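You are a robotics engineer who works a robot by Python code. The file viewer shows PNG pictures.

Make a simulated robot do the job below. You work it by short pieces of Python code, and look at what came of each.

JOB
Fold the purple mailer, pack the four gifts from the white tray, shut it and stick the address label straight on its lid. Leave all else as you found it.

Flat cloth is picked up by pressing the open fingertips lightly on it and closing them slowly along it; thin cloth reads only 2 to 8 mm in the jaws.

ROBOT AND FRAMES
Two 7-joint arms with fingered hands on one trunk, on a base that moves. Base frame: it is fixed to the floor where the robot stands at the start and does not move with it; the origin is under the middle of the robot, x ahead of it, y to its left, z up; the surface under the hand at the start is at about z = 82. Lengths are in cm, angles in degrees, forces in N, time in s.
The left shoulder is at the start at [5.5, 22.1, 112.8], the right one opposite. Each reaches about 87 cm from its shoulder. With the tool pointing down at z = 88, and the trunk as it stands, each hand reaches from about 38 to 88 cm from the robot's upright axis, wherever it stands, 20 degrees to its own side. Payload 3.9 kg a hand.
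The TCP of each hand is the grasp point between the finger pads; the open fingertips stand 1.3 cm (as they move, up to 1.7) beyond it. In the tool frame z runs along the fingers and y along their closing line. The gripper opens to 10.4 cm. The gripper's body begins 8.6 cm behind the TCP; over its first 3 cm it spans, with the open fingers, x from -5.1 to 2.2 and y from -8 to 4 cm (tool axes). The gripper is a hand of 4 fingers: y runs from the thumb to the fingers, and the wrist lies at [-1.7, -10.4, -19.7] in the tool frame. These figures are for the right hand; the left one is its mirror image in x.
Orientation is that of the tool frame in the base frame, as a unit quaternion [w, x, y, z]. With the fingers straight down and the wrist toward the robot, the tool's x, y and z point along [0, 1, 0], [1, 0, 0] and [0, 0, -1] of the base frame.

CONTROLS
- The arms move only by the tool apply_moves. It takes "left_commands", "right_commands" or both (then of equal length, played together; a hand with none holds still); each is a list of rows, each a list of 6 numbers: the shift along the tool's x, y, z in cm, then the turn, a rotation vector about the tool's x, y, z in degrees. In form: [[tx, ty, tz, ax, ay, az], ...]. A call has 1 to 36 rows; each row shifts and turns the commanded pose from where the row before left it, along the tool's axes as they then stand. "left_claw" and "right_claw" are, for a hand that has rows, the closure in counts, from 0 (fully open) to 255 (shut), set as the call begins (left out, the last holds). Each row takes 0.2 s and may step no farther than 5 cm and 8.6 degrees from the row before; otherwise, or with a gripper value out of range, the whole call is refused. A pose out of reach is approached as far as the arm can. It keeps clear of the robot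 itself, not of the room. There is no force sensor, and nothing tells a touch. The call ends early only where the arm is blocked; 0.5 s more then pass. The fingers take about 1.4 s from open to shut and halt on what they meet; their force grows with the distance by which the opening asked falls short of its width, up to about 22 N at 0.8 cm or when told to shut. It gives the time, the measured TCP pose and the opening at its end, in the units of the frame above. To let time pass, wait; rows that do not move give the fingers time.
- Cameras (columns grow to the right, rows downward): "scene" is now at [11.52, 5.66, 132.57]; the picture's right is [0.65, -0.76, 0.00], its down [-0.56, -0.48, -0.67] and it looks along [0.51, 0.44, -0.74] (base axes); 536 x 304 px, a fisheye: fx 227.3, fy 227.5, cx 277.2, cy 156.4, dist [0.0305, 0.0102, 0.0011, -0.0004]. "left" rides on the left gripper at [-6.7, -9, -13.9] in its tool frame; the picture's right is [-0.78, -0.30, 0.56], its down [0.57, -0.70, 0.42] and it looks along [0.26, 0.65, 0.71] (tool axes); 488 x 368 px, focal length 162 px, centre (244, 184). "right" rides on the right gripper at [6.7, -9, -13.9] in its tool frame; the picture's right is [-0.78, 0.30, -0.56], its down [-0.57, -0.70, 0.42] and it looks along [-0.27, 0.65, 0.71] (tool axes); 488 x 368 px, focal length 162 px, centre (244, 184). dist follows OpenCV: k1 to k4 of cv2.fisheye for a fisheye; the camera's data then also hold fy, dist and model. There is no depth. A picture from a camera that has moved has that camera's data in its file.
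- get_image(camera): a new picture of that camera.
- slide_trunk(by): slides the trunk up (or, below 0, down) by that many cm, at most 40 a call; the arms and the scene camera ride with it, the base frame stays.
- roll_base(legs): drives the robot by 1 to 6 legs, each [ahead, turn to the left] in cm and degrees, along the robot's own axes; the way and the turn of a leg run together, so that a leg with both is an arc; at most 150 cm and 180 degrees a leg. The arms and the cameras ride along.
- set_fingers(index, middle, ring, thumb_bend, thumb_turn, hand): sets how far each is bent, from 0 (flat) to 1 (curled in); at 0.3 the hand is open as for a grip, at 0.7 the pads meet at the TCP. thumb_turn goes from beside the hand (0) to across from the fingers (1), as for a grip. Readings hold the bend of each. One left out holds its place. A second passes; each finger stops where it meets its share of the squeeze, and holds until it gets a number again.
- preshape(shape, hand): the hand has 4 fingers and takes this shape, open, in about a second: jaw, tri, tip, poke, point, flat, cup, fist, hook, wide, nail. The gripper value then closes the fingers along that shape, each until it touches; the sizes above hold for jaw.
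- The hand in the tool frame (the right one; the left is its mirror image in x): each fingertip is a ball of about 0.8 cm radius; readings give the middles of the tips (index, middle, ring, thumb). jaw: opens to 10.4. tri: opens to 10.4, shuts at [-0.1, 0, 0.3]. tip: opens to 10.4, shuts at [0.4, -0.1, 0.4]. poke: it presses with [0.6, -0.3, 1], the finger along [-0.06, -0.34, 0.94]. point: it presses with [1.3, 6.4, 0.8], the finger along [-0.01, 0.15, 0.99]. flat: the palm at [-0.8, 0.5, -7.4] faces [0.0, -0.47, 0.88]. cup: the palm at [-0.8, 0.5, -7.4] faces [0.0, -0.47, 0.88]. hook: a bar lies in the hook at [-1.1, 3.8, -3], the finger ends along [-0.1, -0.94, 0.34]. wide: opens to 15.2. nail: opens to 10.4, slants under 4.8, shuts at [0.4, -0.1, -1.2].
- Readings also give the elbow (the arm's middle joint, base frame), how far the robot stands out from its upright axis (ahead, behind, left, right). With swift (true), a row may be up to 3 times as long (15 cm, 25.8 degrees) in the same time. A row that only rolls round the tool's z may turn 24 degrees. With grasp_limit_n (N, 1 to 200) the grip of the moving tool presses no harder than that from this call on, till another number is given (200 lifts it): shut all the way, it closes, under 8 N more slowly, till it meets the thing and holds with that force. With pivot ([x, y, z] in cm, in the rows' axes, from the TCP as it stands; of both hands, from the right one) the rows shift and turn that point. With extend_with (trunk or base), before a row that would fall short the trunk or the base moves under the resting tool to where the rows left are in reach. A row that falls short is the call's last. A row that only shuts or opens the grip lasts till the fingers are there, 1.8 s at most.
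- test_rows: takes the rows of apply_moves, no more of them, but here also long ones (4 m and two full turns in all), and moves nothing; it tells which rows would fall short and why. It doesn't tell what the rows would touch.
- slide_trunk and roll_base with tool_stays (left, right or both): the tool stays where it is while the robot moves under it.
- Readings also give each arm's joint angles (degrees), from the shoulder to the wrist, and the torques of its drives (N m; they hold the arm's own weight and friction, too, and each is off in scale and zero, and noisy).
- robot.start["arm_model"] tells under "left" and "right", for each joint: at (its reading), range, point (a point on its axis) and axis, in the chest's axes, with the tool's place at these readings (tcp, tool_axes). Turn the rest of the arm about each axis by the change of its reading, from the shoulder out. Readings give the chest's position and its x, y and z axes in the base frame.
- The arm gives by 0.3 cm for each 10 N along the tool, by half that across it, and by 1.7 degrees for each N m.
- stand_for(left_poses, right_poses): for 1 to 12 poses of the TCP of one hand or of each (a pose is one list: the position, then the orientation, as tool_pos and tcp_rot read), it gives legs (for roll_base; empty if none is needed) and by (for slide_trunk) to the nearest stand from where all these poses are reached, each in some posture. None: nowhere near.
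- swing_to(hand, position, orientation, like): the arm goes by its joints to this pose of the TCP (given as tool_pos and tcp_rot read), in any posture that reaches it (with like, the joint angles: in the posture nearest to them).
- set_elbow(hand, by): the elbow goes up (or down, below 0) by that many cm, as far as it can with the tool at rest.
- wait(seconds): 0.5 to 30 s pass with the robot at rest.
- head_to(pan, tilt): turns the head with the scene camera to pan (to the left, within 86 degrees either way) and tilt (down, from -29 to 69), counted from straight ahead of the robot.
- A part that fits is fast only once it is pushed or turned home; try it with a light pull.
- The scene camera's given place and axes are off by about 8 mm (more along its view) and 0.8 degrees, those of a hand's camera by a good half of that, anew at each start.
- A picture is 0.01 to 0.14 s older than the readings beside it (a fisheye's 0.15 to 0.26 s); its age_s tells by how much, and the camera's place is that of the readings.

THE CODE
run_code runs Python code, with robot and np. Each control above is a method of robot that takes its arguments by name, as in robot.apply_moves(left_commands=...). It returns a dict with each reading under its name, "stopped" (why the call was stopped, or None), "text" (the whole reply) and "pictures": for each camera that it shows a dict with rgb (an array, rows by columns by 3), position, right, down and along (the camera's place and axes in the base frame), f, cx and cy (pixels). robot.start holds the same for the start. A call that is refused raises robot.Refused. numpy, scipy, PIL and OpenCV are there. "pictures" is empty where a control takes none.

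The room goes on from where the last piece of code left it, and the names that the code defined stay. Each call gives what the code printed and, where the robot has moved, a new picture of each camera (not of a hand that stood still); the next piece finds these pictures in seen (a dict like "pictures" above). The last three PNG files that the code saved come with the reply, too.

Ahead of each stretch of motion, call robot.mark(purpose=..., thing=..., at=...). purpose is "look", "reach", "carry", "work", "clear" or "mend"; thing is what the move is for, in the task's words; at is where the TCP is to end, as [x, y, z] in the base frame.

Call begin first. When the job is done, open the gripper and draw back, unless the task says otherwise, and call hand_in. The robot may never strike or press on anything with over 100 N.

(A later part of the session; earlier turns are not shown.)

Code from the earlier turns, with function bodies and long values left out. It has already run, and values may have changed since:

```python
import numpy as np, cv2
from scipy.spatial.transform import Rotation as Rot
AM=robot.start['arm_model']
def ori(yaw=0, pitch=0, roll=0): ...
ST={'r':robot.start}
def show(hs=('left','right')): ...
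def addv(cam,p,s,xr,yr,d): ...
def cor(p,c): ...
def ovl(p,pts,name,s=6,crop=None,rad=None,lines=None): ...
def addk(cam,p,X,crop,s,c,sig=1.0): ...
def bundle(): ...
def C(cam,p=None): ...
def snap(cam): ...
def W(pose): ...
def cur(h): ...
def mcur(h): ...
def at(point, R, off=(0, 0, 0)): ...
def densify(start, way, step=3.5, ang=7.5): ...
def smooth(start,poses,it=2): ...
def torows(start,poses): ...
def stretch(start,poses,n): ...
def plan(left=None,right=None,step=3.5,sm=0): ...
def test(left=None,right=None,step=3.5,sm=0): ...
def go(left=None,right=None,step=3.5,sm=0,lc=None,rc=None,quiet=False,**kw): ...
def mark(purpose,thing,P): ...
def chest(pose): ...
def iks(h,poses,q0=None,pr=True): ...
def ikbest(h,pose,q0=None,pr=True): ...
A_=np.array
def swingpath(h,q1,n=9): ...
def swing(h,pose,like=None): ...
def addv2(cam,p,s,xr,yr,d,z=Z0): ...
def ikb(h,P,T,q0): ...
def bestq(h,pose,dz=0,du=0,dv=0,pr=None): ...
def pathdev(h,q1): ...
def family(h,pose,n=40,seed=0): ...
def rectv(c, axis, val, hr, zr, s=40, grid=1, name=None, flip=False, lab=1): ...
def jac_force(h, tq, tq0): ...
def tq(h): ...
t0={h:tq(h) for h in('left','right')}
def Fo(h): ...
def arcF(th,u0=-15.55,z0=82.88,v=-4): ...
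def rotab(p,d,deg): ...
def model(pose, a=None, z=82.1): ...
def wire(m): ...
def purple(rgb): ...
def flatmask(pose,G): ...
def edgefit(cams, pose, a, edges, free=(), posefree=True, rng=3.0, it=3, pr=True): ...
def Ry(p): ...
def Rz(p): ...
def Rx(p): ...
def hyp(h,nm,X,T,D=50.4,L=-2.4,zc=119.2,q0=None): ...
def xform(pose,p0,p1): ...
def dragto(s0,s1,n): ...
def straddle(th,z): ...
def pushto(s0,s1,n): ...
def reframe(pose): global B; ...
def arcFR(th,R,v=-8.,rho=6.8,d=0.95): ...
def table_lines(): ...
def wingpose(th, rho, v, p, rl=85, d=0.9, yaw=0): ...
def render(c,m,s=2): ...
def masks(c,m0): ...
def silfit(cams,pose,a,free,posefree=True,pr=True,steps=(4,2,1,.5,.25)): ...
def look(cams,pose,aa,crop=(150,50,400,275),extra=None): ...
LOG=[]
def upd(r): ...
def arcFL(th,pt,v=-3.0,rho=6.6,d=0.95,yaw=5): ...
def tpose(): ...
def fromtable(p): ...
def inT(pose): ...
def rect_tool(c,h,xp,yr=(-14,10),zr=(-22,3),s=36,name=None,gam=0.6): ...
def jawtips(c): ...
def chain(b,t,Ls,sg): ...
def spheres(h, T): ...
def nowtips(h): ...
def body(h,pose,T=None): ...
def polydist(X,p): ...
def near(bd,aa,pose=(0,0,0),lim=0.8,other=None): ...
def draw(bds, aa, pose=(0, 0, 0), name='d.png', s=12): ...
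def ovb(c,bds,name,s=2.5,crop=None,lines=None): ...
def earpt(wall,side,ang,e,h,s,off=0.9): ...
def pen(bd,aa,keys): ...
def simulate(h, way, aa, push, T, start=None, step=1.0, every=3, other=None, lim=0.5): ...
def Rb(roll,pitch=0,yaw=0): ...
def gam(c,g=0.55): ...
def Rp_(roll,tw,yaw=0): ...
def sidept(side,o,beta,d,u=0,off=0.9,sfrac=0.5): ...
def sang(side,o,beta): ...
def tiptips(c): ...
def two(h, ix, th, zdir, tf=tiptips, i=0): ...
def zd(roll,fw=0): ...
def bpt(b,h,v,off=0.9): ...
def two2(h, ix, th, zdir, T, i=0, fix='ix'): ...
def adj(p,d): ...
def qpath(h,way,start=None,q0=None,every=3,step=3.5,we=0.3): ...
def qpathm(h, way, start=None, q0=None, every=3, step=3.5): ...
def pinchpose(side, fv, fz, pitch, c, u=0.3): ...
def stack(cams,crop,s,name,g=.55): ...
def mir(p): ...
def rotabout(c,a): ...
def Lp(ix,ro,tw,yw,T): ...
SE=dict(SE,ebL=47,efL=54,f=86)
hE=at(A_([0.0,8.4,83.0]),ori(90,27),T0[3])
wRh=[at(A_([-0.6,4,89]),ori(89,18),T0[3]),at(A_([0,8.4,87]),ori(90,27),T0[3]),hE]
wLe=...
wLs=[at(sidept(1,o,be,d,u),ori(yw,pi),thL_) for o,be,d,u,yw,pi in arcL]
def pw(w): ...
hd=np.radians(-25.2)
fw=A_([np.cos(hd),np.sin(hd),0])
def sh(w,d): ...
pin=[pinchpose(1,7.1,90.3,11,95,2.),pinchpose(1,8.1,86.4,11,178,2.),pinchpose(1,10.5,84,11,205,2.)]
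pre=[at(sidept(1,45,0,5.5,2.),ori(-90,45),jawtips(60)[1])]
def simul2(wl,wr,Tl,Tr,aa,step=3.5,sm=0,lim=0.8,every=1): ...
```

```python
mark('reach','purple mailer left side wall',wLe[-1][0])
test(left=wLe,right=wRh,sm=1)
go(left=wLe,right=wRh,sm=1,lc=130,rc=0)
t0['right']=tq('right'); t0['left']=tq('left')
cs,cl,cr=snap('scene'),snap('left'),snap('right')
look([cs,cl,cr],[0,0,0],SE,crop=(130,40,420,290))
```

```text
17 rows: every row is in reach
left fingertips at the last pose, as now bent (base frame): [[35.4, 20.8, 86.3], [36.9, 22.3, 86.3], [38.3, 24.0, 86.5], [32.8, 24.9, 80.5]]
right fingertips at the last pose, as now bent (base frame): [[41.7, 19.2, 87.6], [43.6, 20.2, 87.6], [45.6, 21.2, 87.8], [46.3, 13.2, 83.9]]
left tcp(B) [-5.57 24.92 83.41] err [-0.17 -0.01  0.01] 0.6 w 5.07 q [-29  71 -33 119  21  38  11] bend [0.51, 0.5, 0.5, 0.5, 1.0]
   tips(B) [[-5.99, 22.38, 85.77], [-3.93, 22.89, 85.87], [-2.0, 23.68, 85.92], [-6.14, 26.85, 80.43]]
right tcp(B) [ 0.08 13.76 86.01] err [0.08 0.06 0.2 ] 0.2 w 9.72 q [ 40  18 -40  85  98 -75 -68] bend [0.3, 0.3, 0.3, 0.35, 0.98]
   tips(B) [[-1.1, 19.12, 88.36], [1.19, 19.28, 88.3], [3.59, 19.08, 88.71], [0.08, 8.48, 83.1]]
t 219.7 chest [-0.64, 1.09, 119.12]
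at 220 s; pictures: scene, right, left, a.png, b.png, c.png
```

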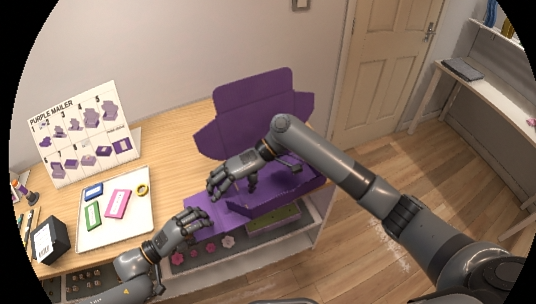

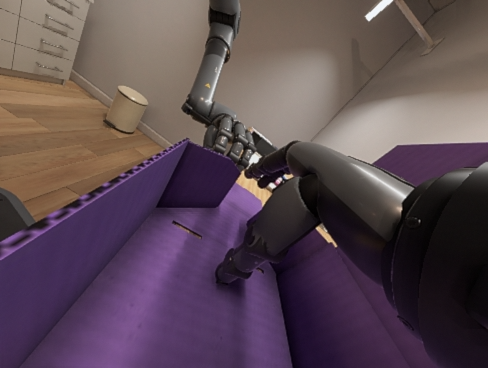

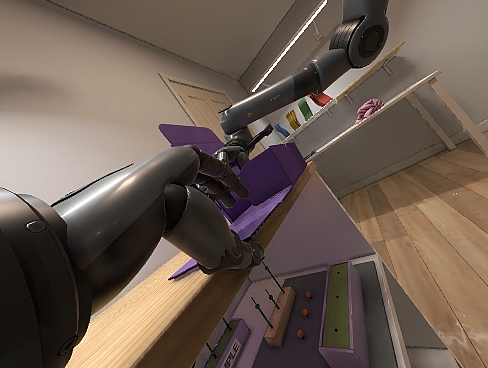

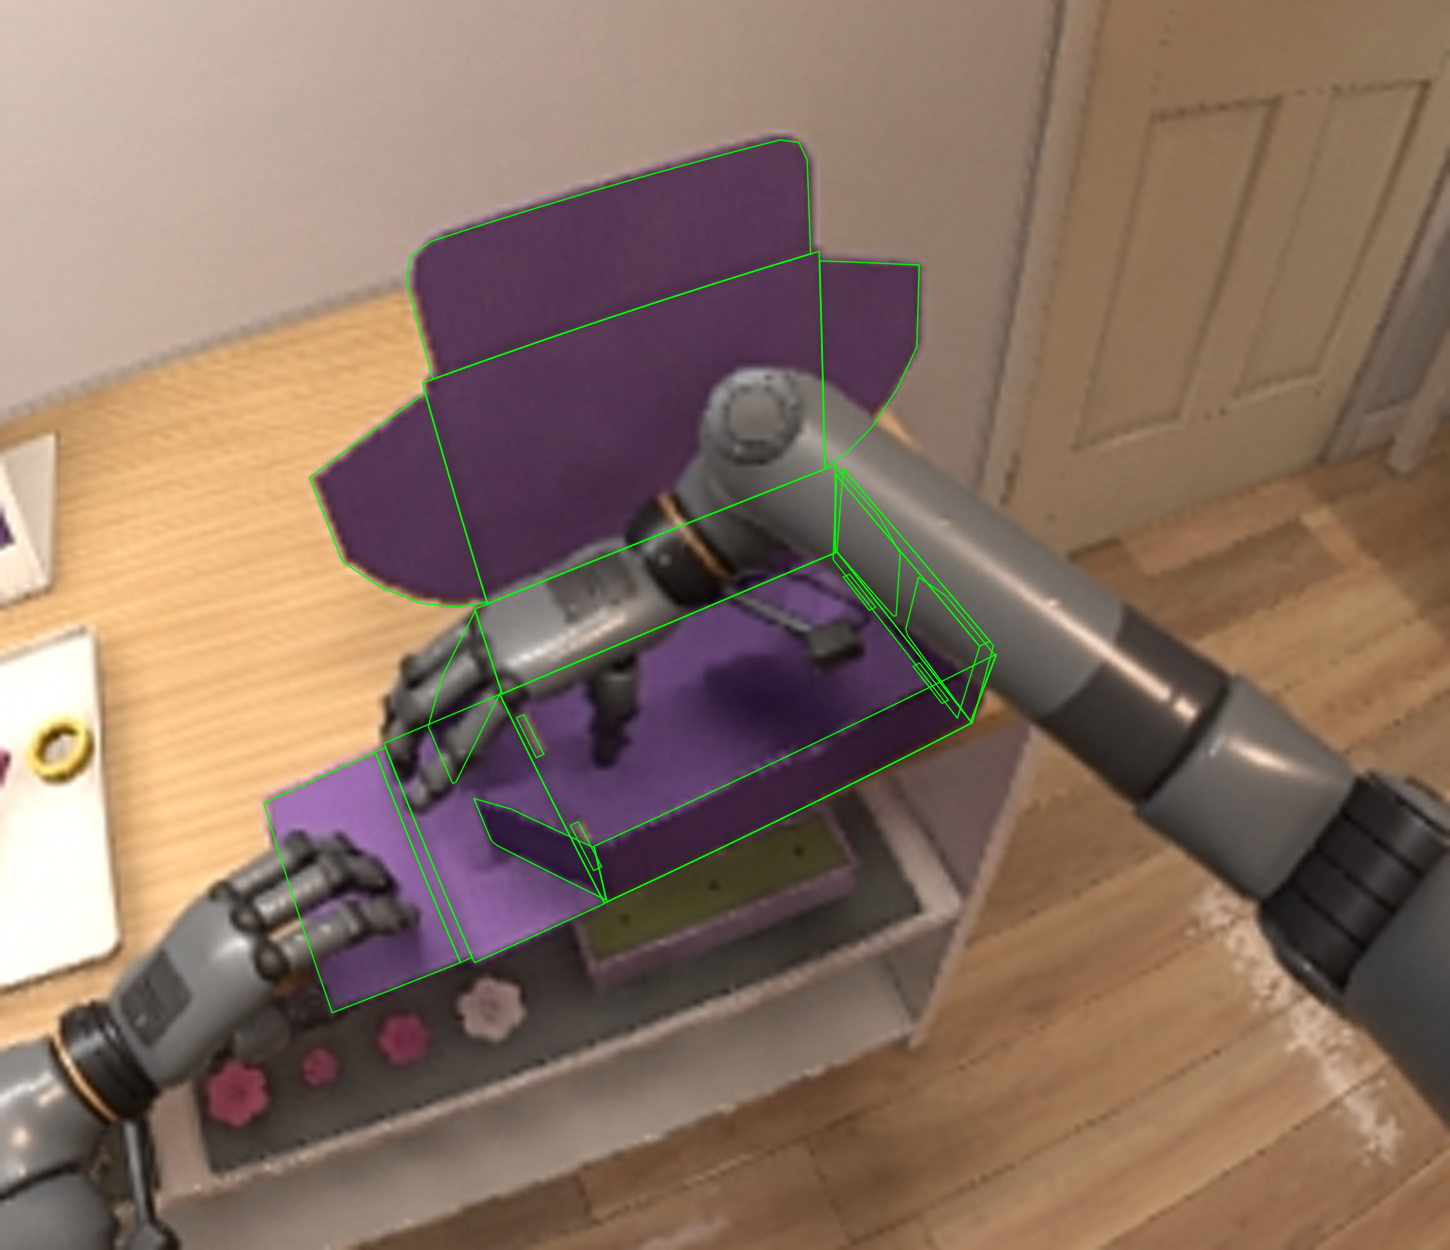

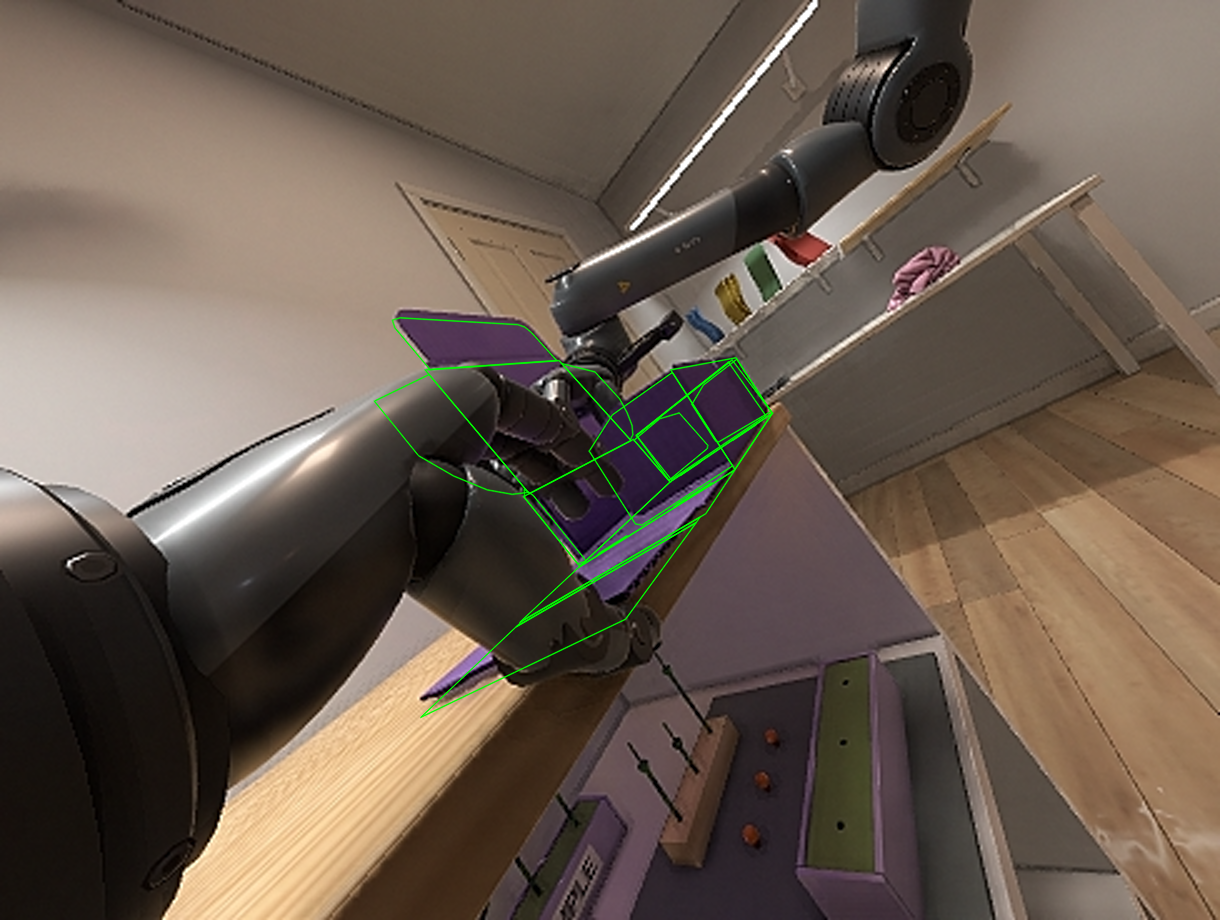

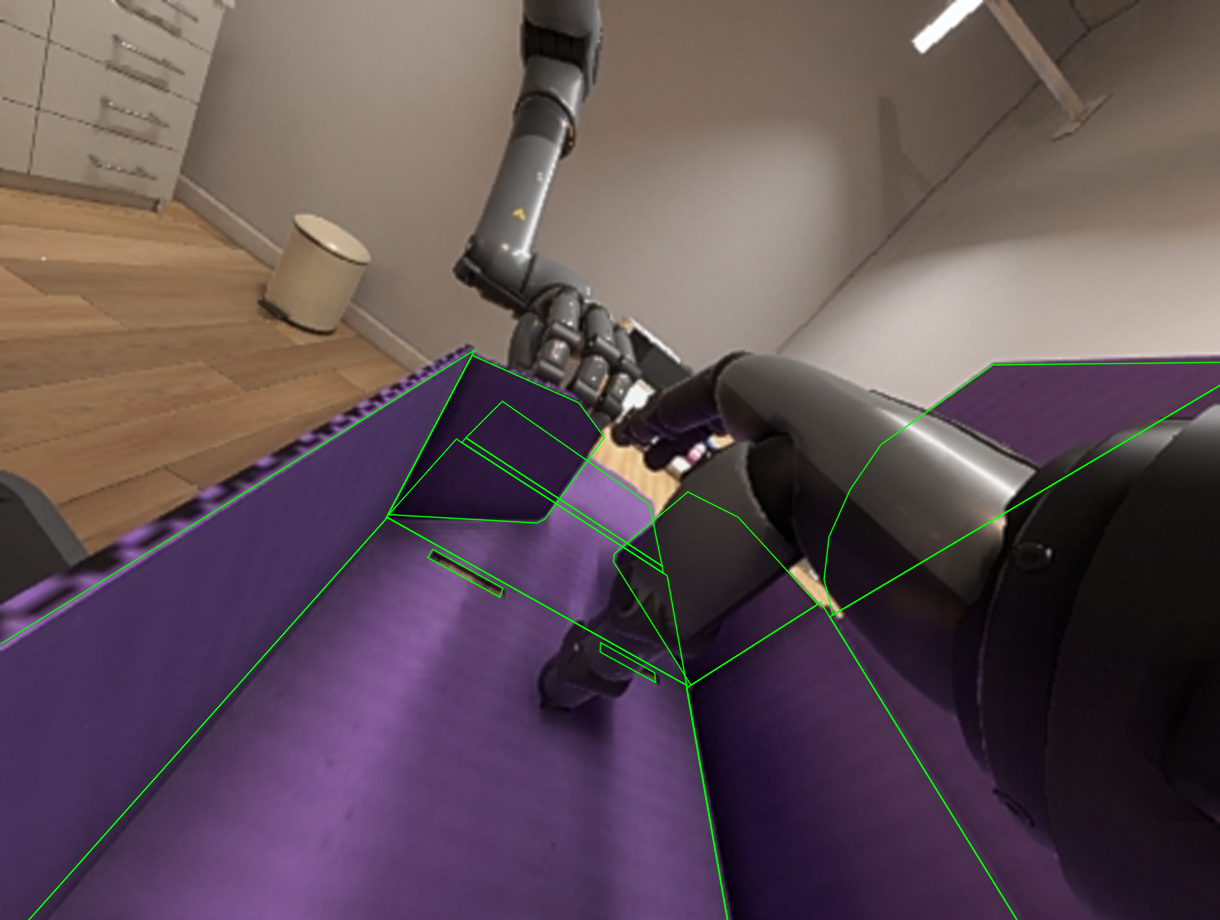

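```python
hE1=adj(hE,A_([0,0,-1.0]))
mark('work','purple mailer left ears',hE1[0])
go(right=[hE1],step=0.6)
print(Fo('right'))
r=upd(robot.set_fingers(hand='right',ring=0.74)); show(('right',)); print(Fo('right'))
cs,cl,cr=snap('scene'),snap('left'),snap('right')
S1=dict(SE,ebL=80)
look([cs,cl,cr],[0,0,0],S1,crop=(130,40,420,290))
```

```text
right tcp(B) [ 0.04 13.52 85.89] err [ 0.04 -0.18  1.08] 1.8 w 9.56 q [ 40  18 -41  85  97 -75 -68] bend [0.3, 0.3, 0.3, 0.37, 0.98]
   tips(B) [[-1.15, 18.94, 88.09], [1.14, 19.1, 88.04], [3.54, 18.91, 88.47], [0.05, 8.32, 83.28]]
t 221.1 chest [-0.92, 1.03, 119.15]
[ 0.  -2.7 16.4]
right tcp(B) [ 0.09 13.58 85.84] err [ 0.09 -0.12  1.03] 2.0 w 10.17 q [ 40  18 -41  85  97 -75 -68] bend [0.3, 0.3, 0.63, 0.4, 0.97]
   tips(B) [[-1.1, 19.01, 88.01], [1.19, 19.17, 87.97], [3.14, 15.16, 86.56], [-0.0, 8.34, 83.35]]
t 222.5 chest [-0.88, 1.0, 119.13]
[-0.4 -5.8 15.8]
at 223 s; pictures: scene, right, a.png, b.png, c.png
```

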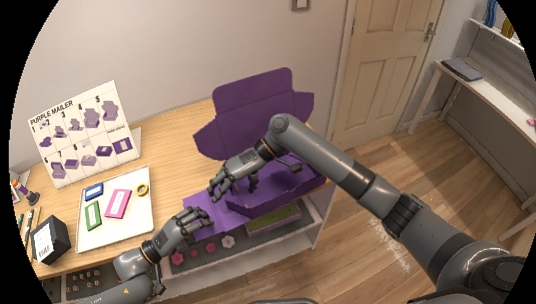

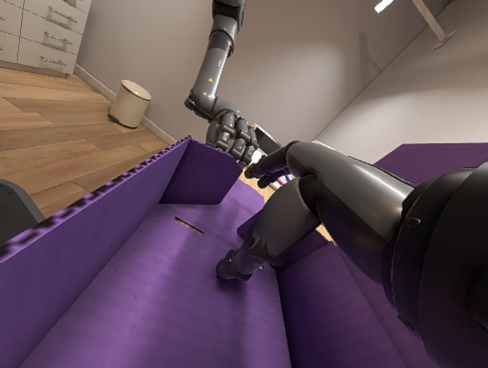

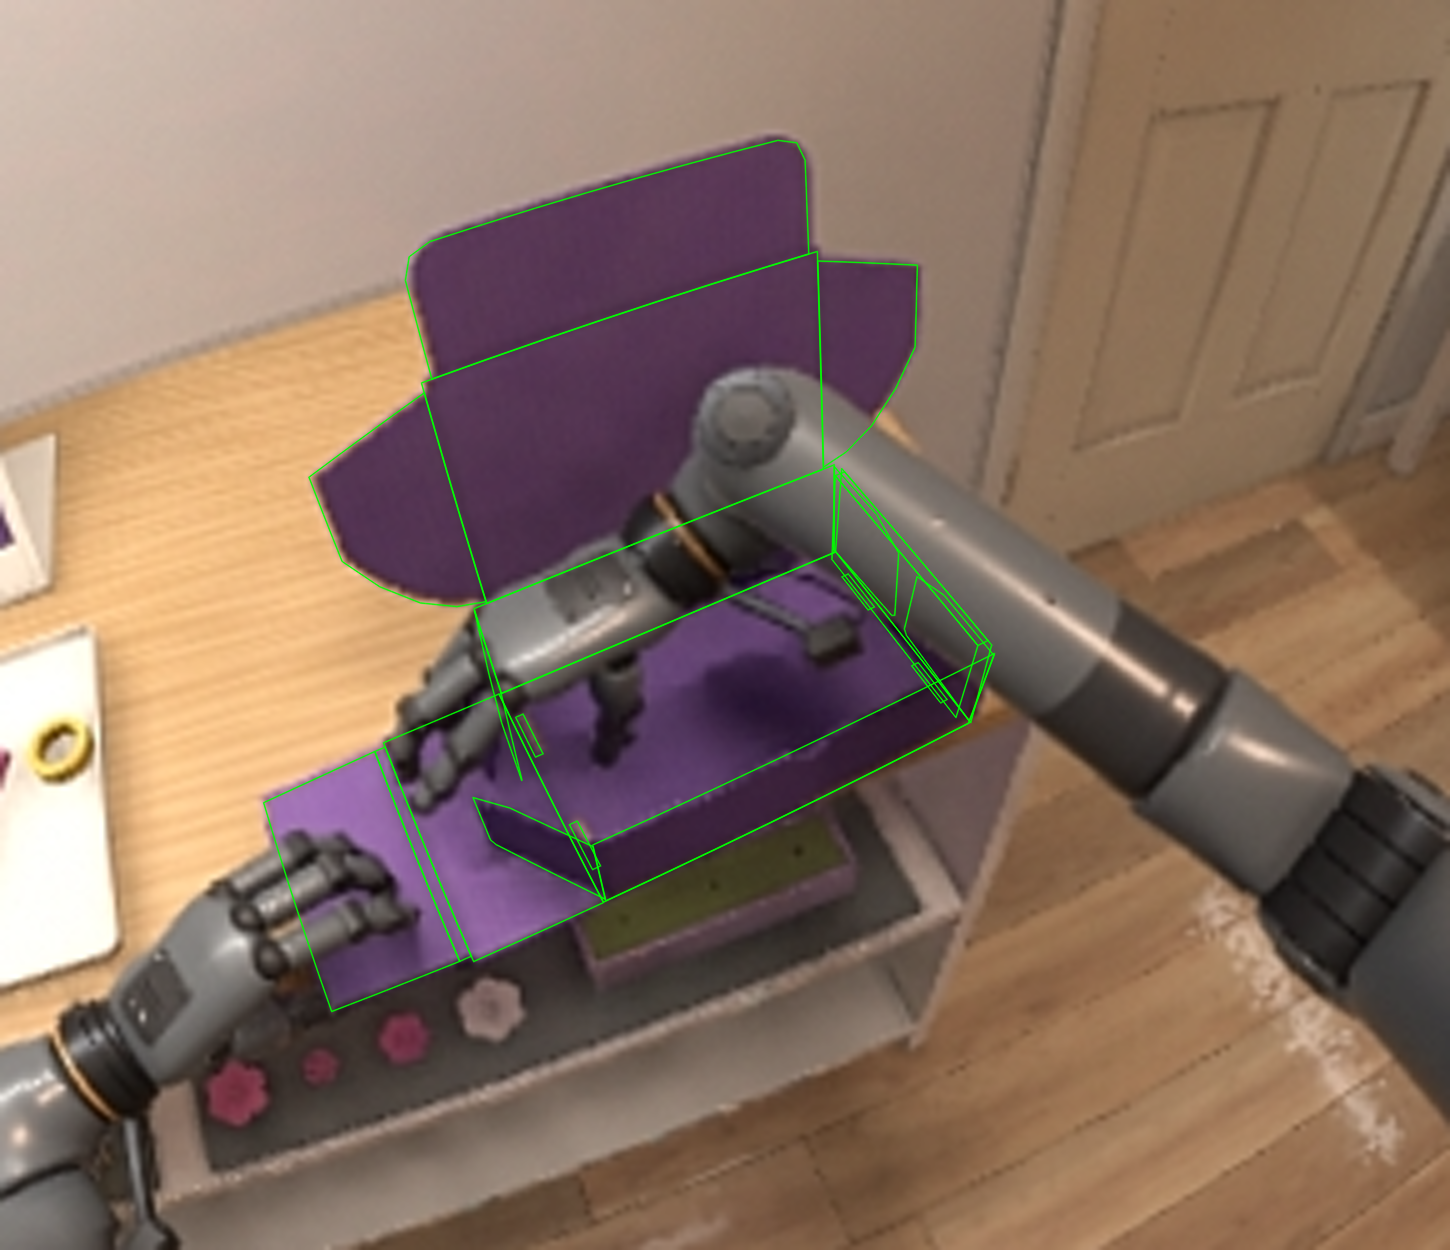

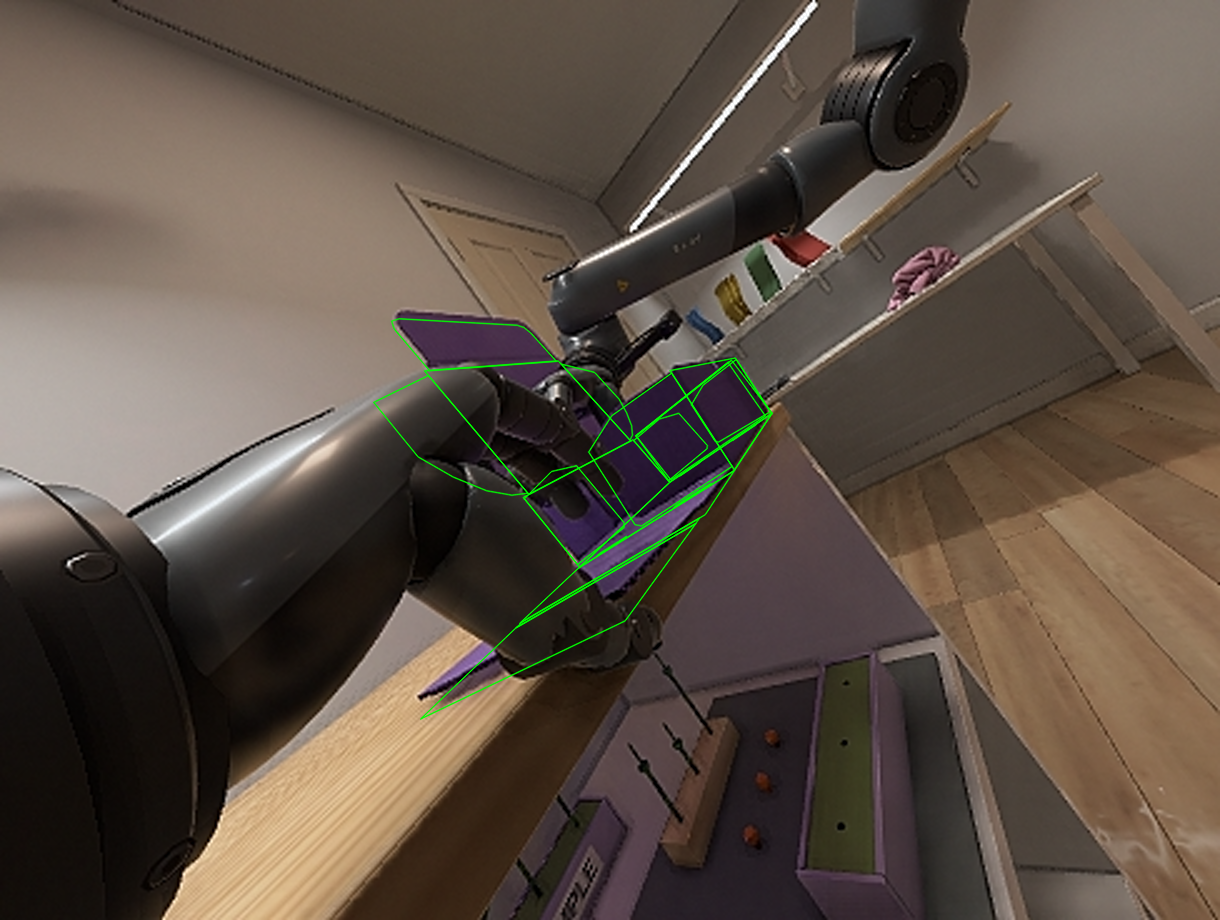

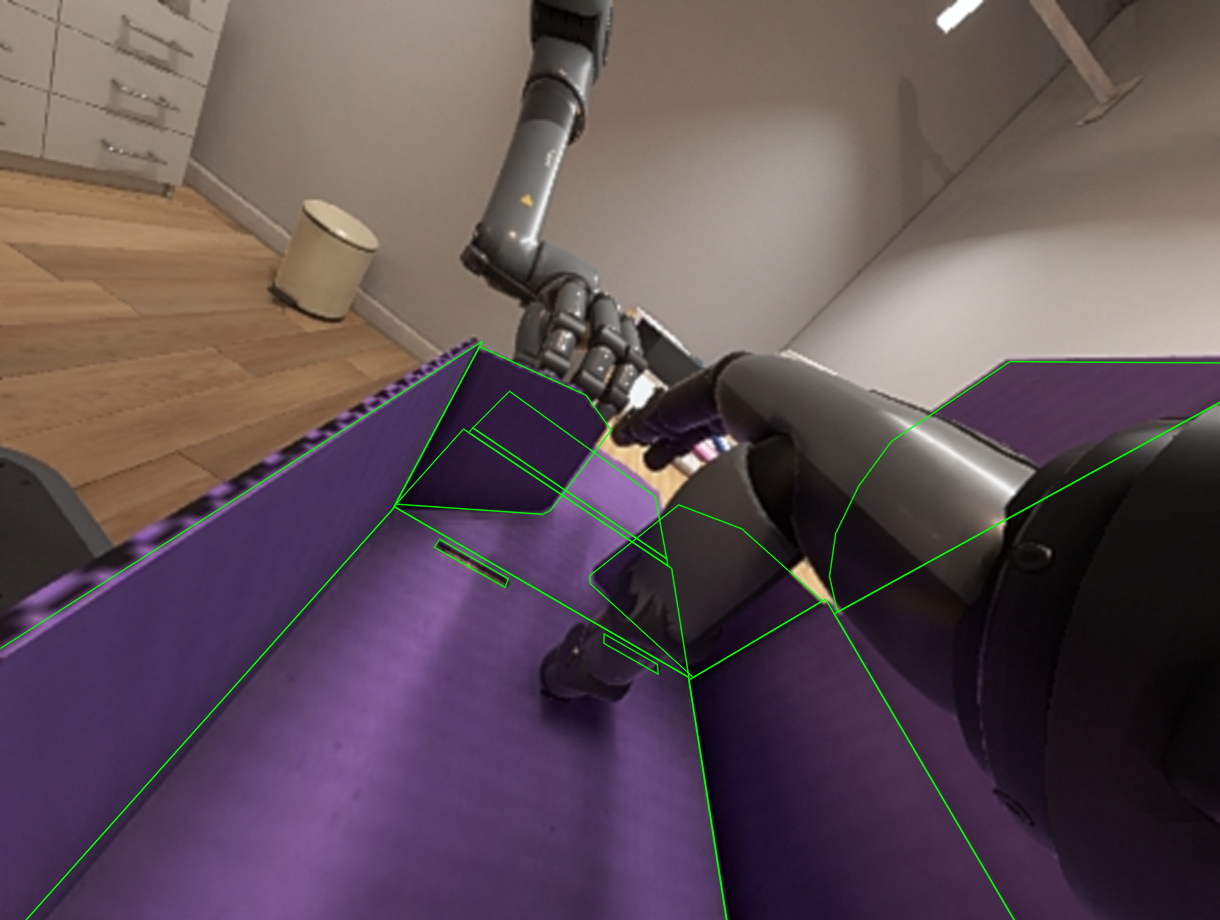

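```python
def yawabout(p,c,a): 
    c=A_(c,float); return (Rz(a)@(p[0]-c)+c,Rz(a)@p[1])
hE2=yawabout(hE1,[0,8.4,0],7.5)
print(near(body('right',adj(hE2,A_([0,0,1.]))),S1,lim=2.5))
test(right=[hE2])
go(right=[hE2],step=1.0)
r=upd(robot.set_fingers(hand='right',index=0.76,middle=0.74)); show(('right',)); print(Fo('right'))
cs,cl,cr=snap('scene'),snap('left'),snap('right')
S1=dict(SE,ebL=82,efL=80)
look([cs,cl,cr],[0,0,0],S1,crop=(130,40,420,290))
```

```text
{'base': (0.1, 'th3'), 'lid': (1.9, 'wrist'), 'efL': (0.9, 'ix3'), 'ebL': (1.5, 'ring3'), 'table': (0.3, 'th3')}
1 rows: every row is in reach
right fingertips at the last pose, as now bent (base frame): [[39.7, 19.6, 87.5], [41.5, 21.1, 87.4], [46.2, 18.0, 85.6], [47.0, 11.8, 82.3]]
right tcp(B) [-0.53 13.48 85.87] err [ 0.16 -0.18  1.06] 1.9 w 10.09 q [ 43  16 -41  80 100 -81 -73] bend [0.3, 0.3, 0.76, 0.4, 0.97]
   tips(B) [[-2.41, 18.7, 88.06], [-0.16, 19.16, 88.0], [2.46, 12.91, 86.49], [0.1, 8.38, 83.34]]
t 224.8 chest [-0.87, 1.03, 119.13]
right tcp(B) [-0.62 13.76 85.8 ] err [0.07 0.1  0.99] 1.5 w 8.52 q [ 43  16 -41  80 100 -81 -73] bend [0.4, 0.6, 0.73, 0.4, 0.97]
   tips(B) [[-2.25, 17.63, 87.01], [0.23, 15.93, 86.45], [2.41, 14.01, 86.47], [0.01, 8.68, 83.24]]
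t 226.2 chest [-0.88, 1.06, 119.13]
[ 1.5 -2.2 15.1]
at 226 s; pictures: scene, right, a.png, b.png, c.png
```

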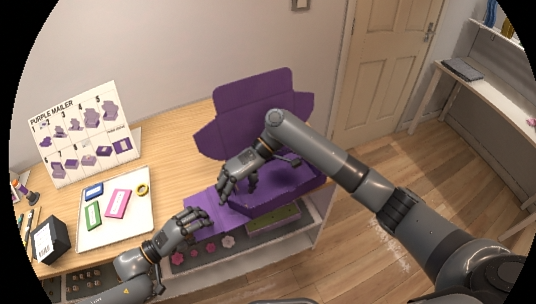

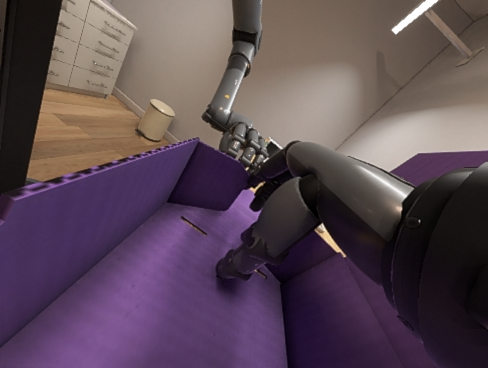

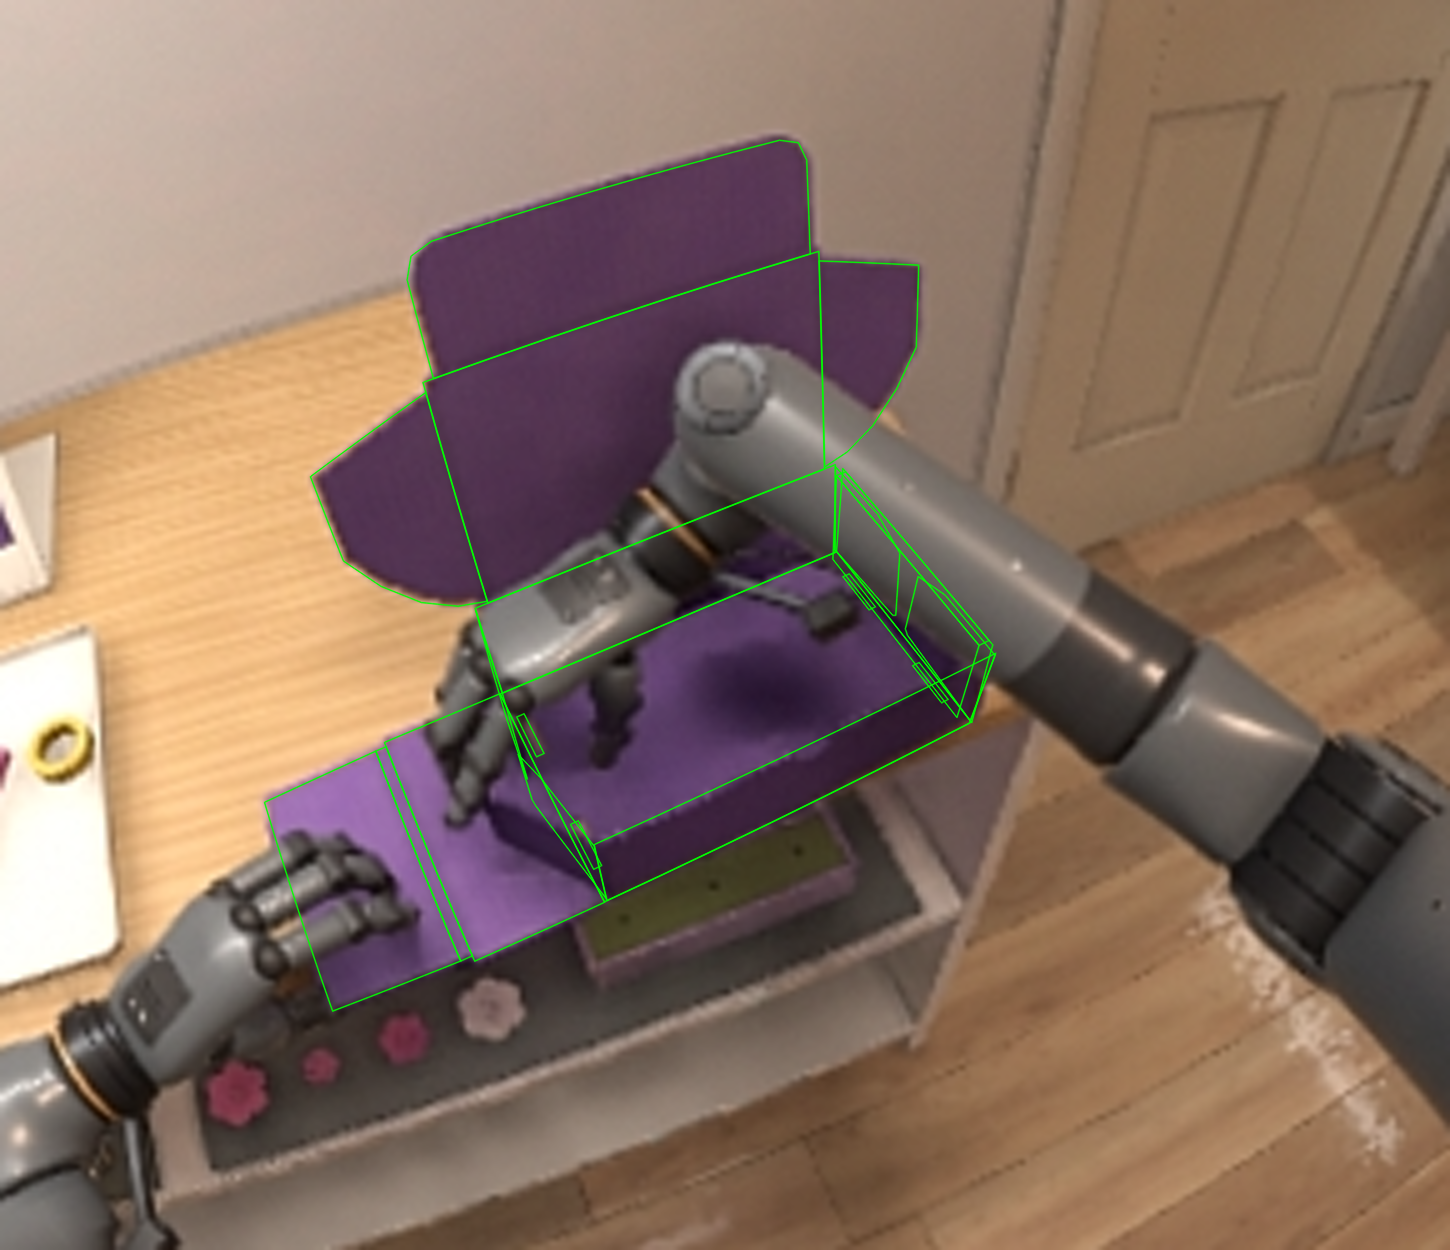

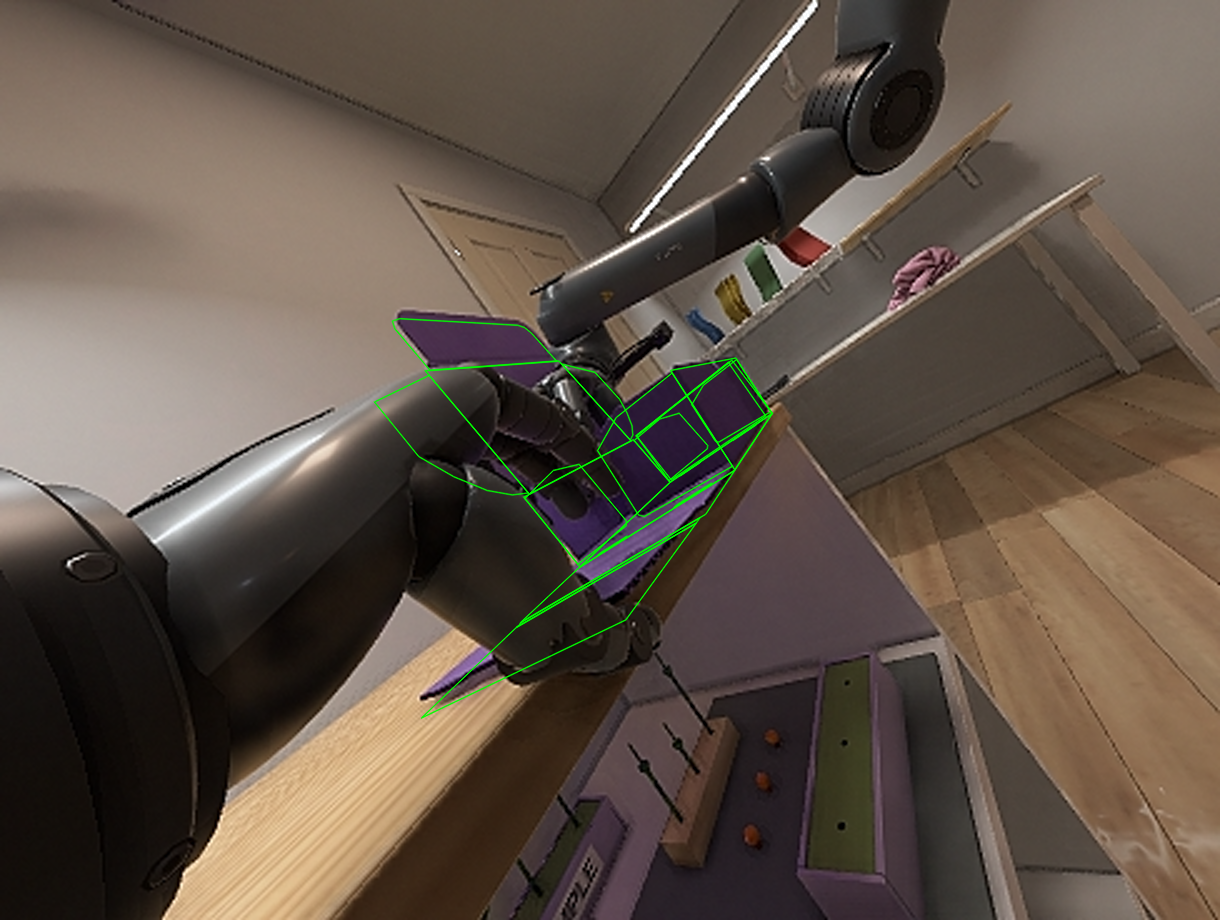

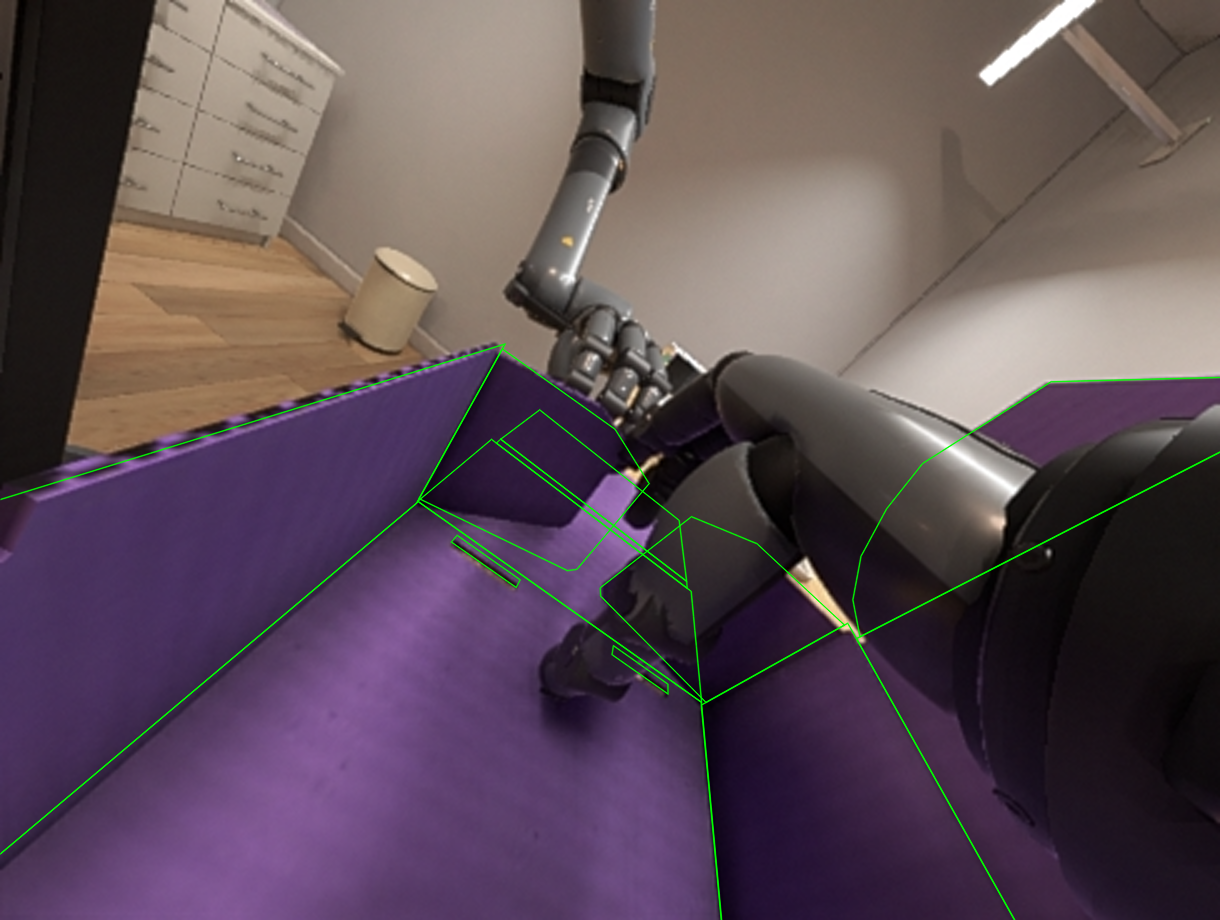

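```python
r=robot.get_image(camera='right'); print([k for k in r]); 
if 'right_bend' in r: upd(r); show(('right',))
cs,cl,cr=snap('scene'),snap('left'),snap('right')
look([cs,cl,gam(cr)],[0,0,0],S1,crop=(190,130,330,250))
```

```text
['stopped', 'text', 'taken', 'pictures']
at 226 s; pictures: a.png, b.png, c.png
```

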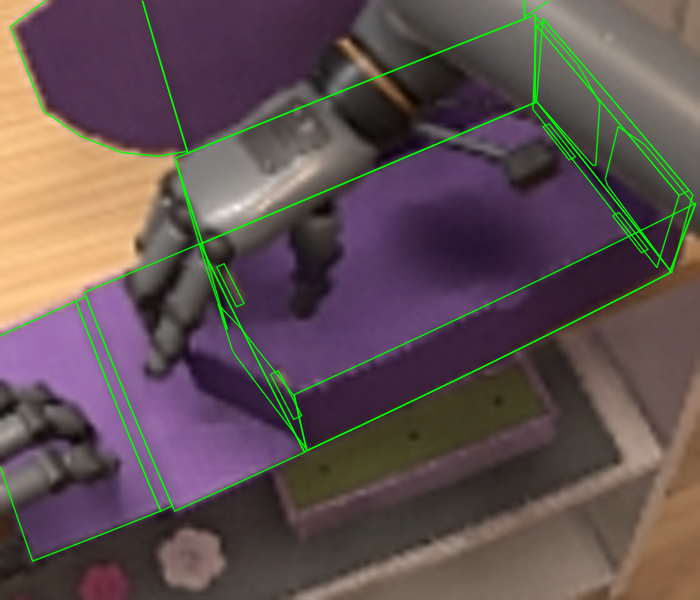

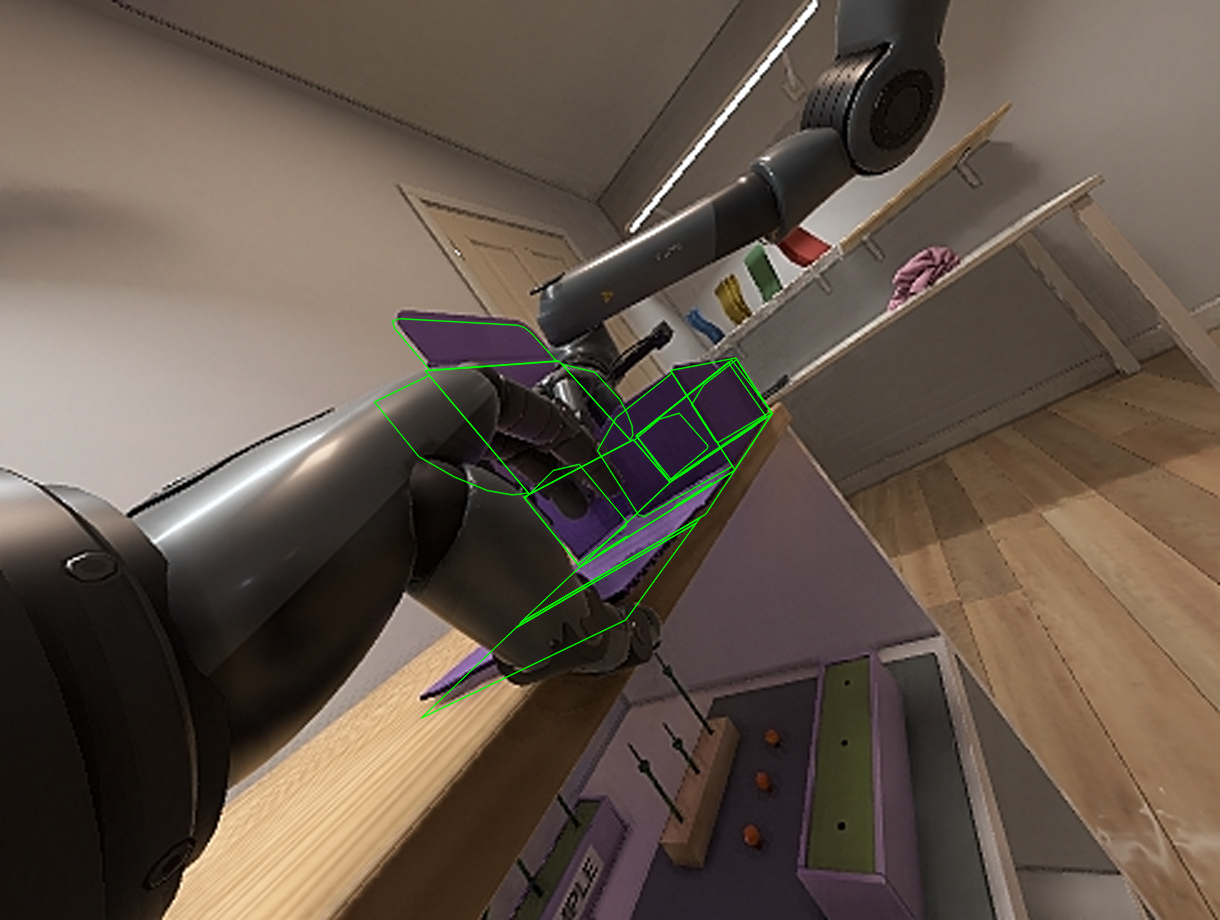

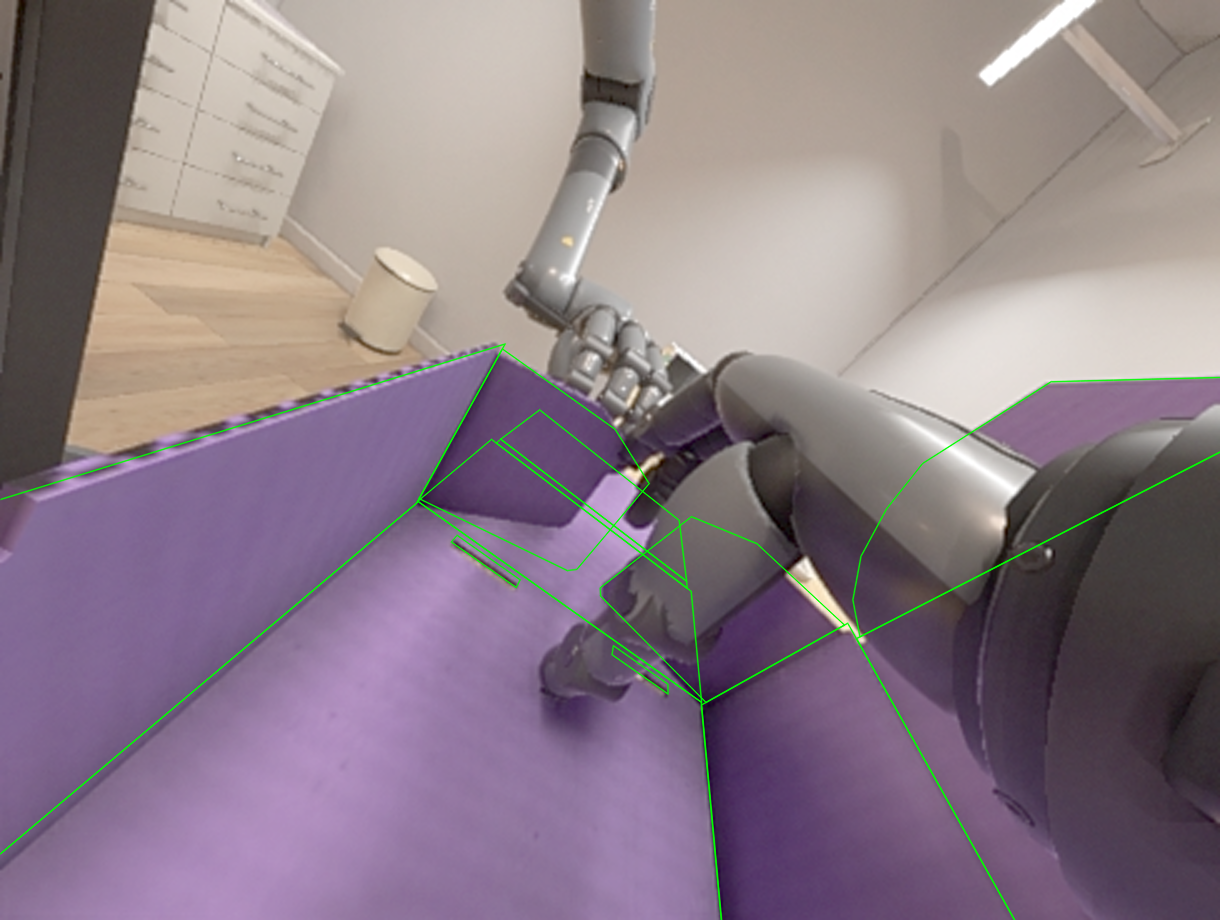

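```python
def rotp(p,c,R): 
    c=A_(c,float); return (R@(p[0]-c)+c,R@p[1])
hE3=rotp(hE2,[0,8.4,82.1],Rot.from_euler('y',-8,degrees=True).as_matrix()@Rz(3.5))
T=nowtips('right').copy(); T[:2]=jawtips(0)[:2]
print((T@hE3[1].T+hE3[0]+[0,0,1]).round(2), near(body('right',adj(hE3,A_([0,0,1.])),T),dict(S1,efL=54),lim=2.5))
test(right=[hE3])
mark('mend','purple mailer left front ear',hE3[0])
r=upd(robot.set_fingers(hand='right',index=0.3,middle=0.3))
go(right=[hE3],step=1.0)
mark('work','purple mailer left front ear',hE3[0])
r=upd(robot.set_fingers(hand='right',index=0.76)); show(('right',)); print(Fo('right'))
cs,cl,cr=snap('scene'),snap('left'),snap('right')
look([cs,gam(cr)],[0,0,0],S1,crop=(190,130,330,250))
```

```text
[[-3.9  18.67 87.73]
 [-1.68 19.24 87.99]
 [ 1.52 14.02 86.72]
 [-0.1   8.64 83.1 ]] {'base': (0.1, 'th3'), 'f': (2.3, 'cam'), 'efL': (0.8, 'ix2'), 'ebL': (0.1, 'ring3'), 'table': (0.3, 'th3')}
2 rows: every row is in reach
right fingertips at the last pose, as now bent (base frame): [[39.8, 17.9, 85.9], [42.9, 17.7, 85.6], [45.6, 17.4, 85.9], [46.9, 11.9, 82.3]]
right tcp(B) [-1.16 13.87 85.81] err [0.22 0.27 1.16] 1.3 w 9.41 q [ 41  18 -41  85  99 -80 -79] bend [0.35, 0.3, 0.74, 0.4, 0.96]
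   tips(B) [[-3.26, 18.29, 87.24], [-1.38, 19.52, 88.14], [1.62, 14.03, 86.7], [-0.09, 8.72, 83.3]]
t 228.3 chest [-0.95, 1.08, 119.14]
right tcp(B) [-1.33 13.73 85.73] err [0.05 0.13 1.08] 1.6 w 10.02 q [ 40  18 -41  86  98 -80 -79] bend [0.31, 0.3, 0.74, 0.4, 0.97]
   tips(B) [[-3.81, 18.71, 87.66], [-1.61, 19.39, 88.02], [1.51, 13.84, 86.74], [-0.16, 8.68, 83.32]]
t 229.3 chest [-0.94, 1.04, 119.13]
[ 0.9 -0.3 15.6]
at 229 s; pictures: scene, right, a.png, b.png
```

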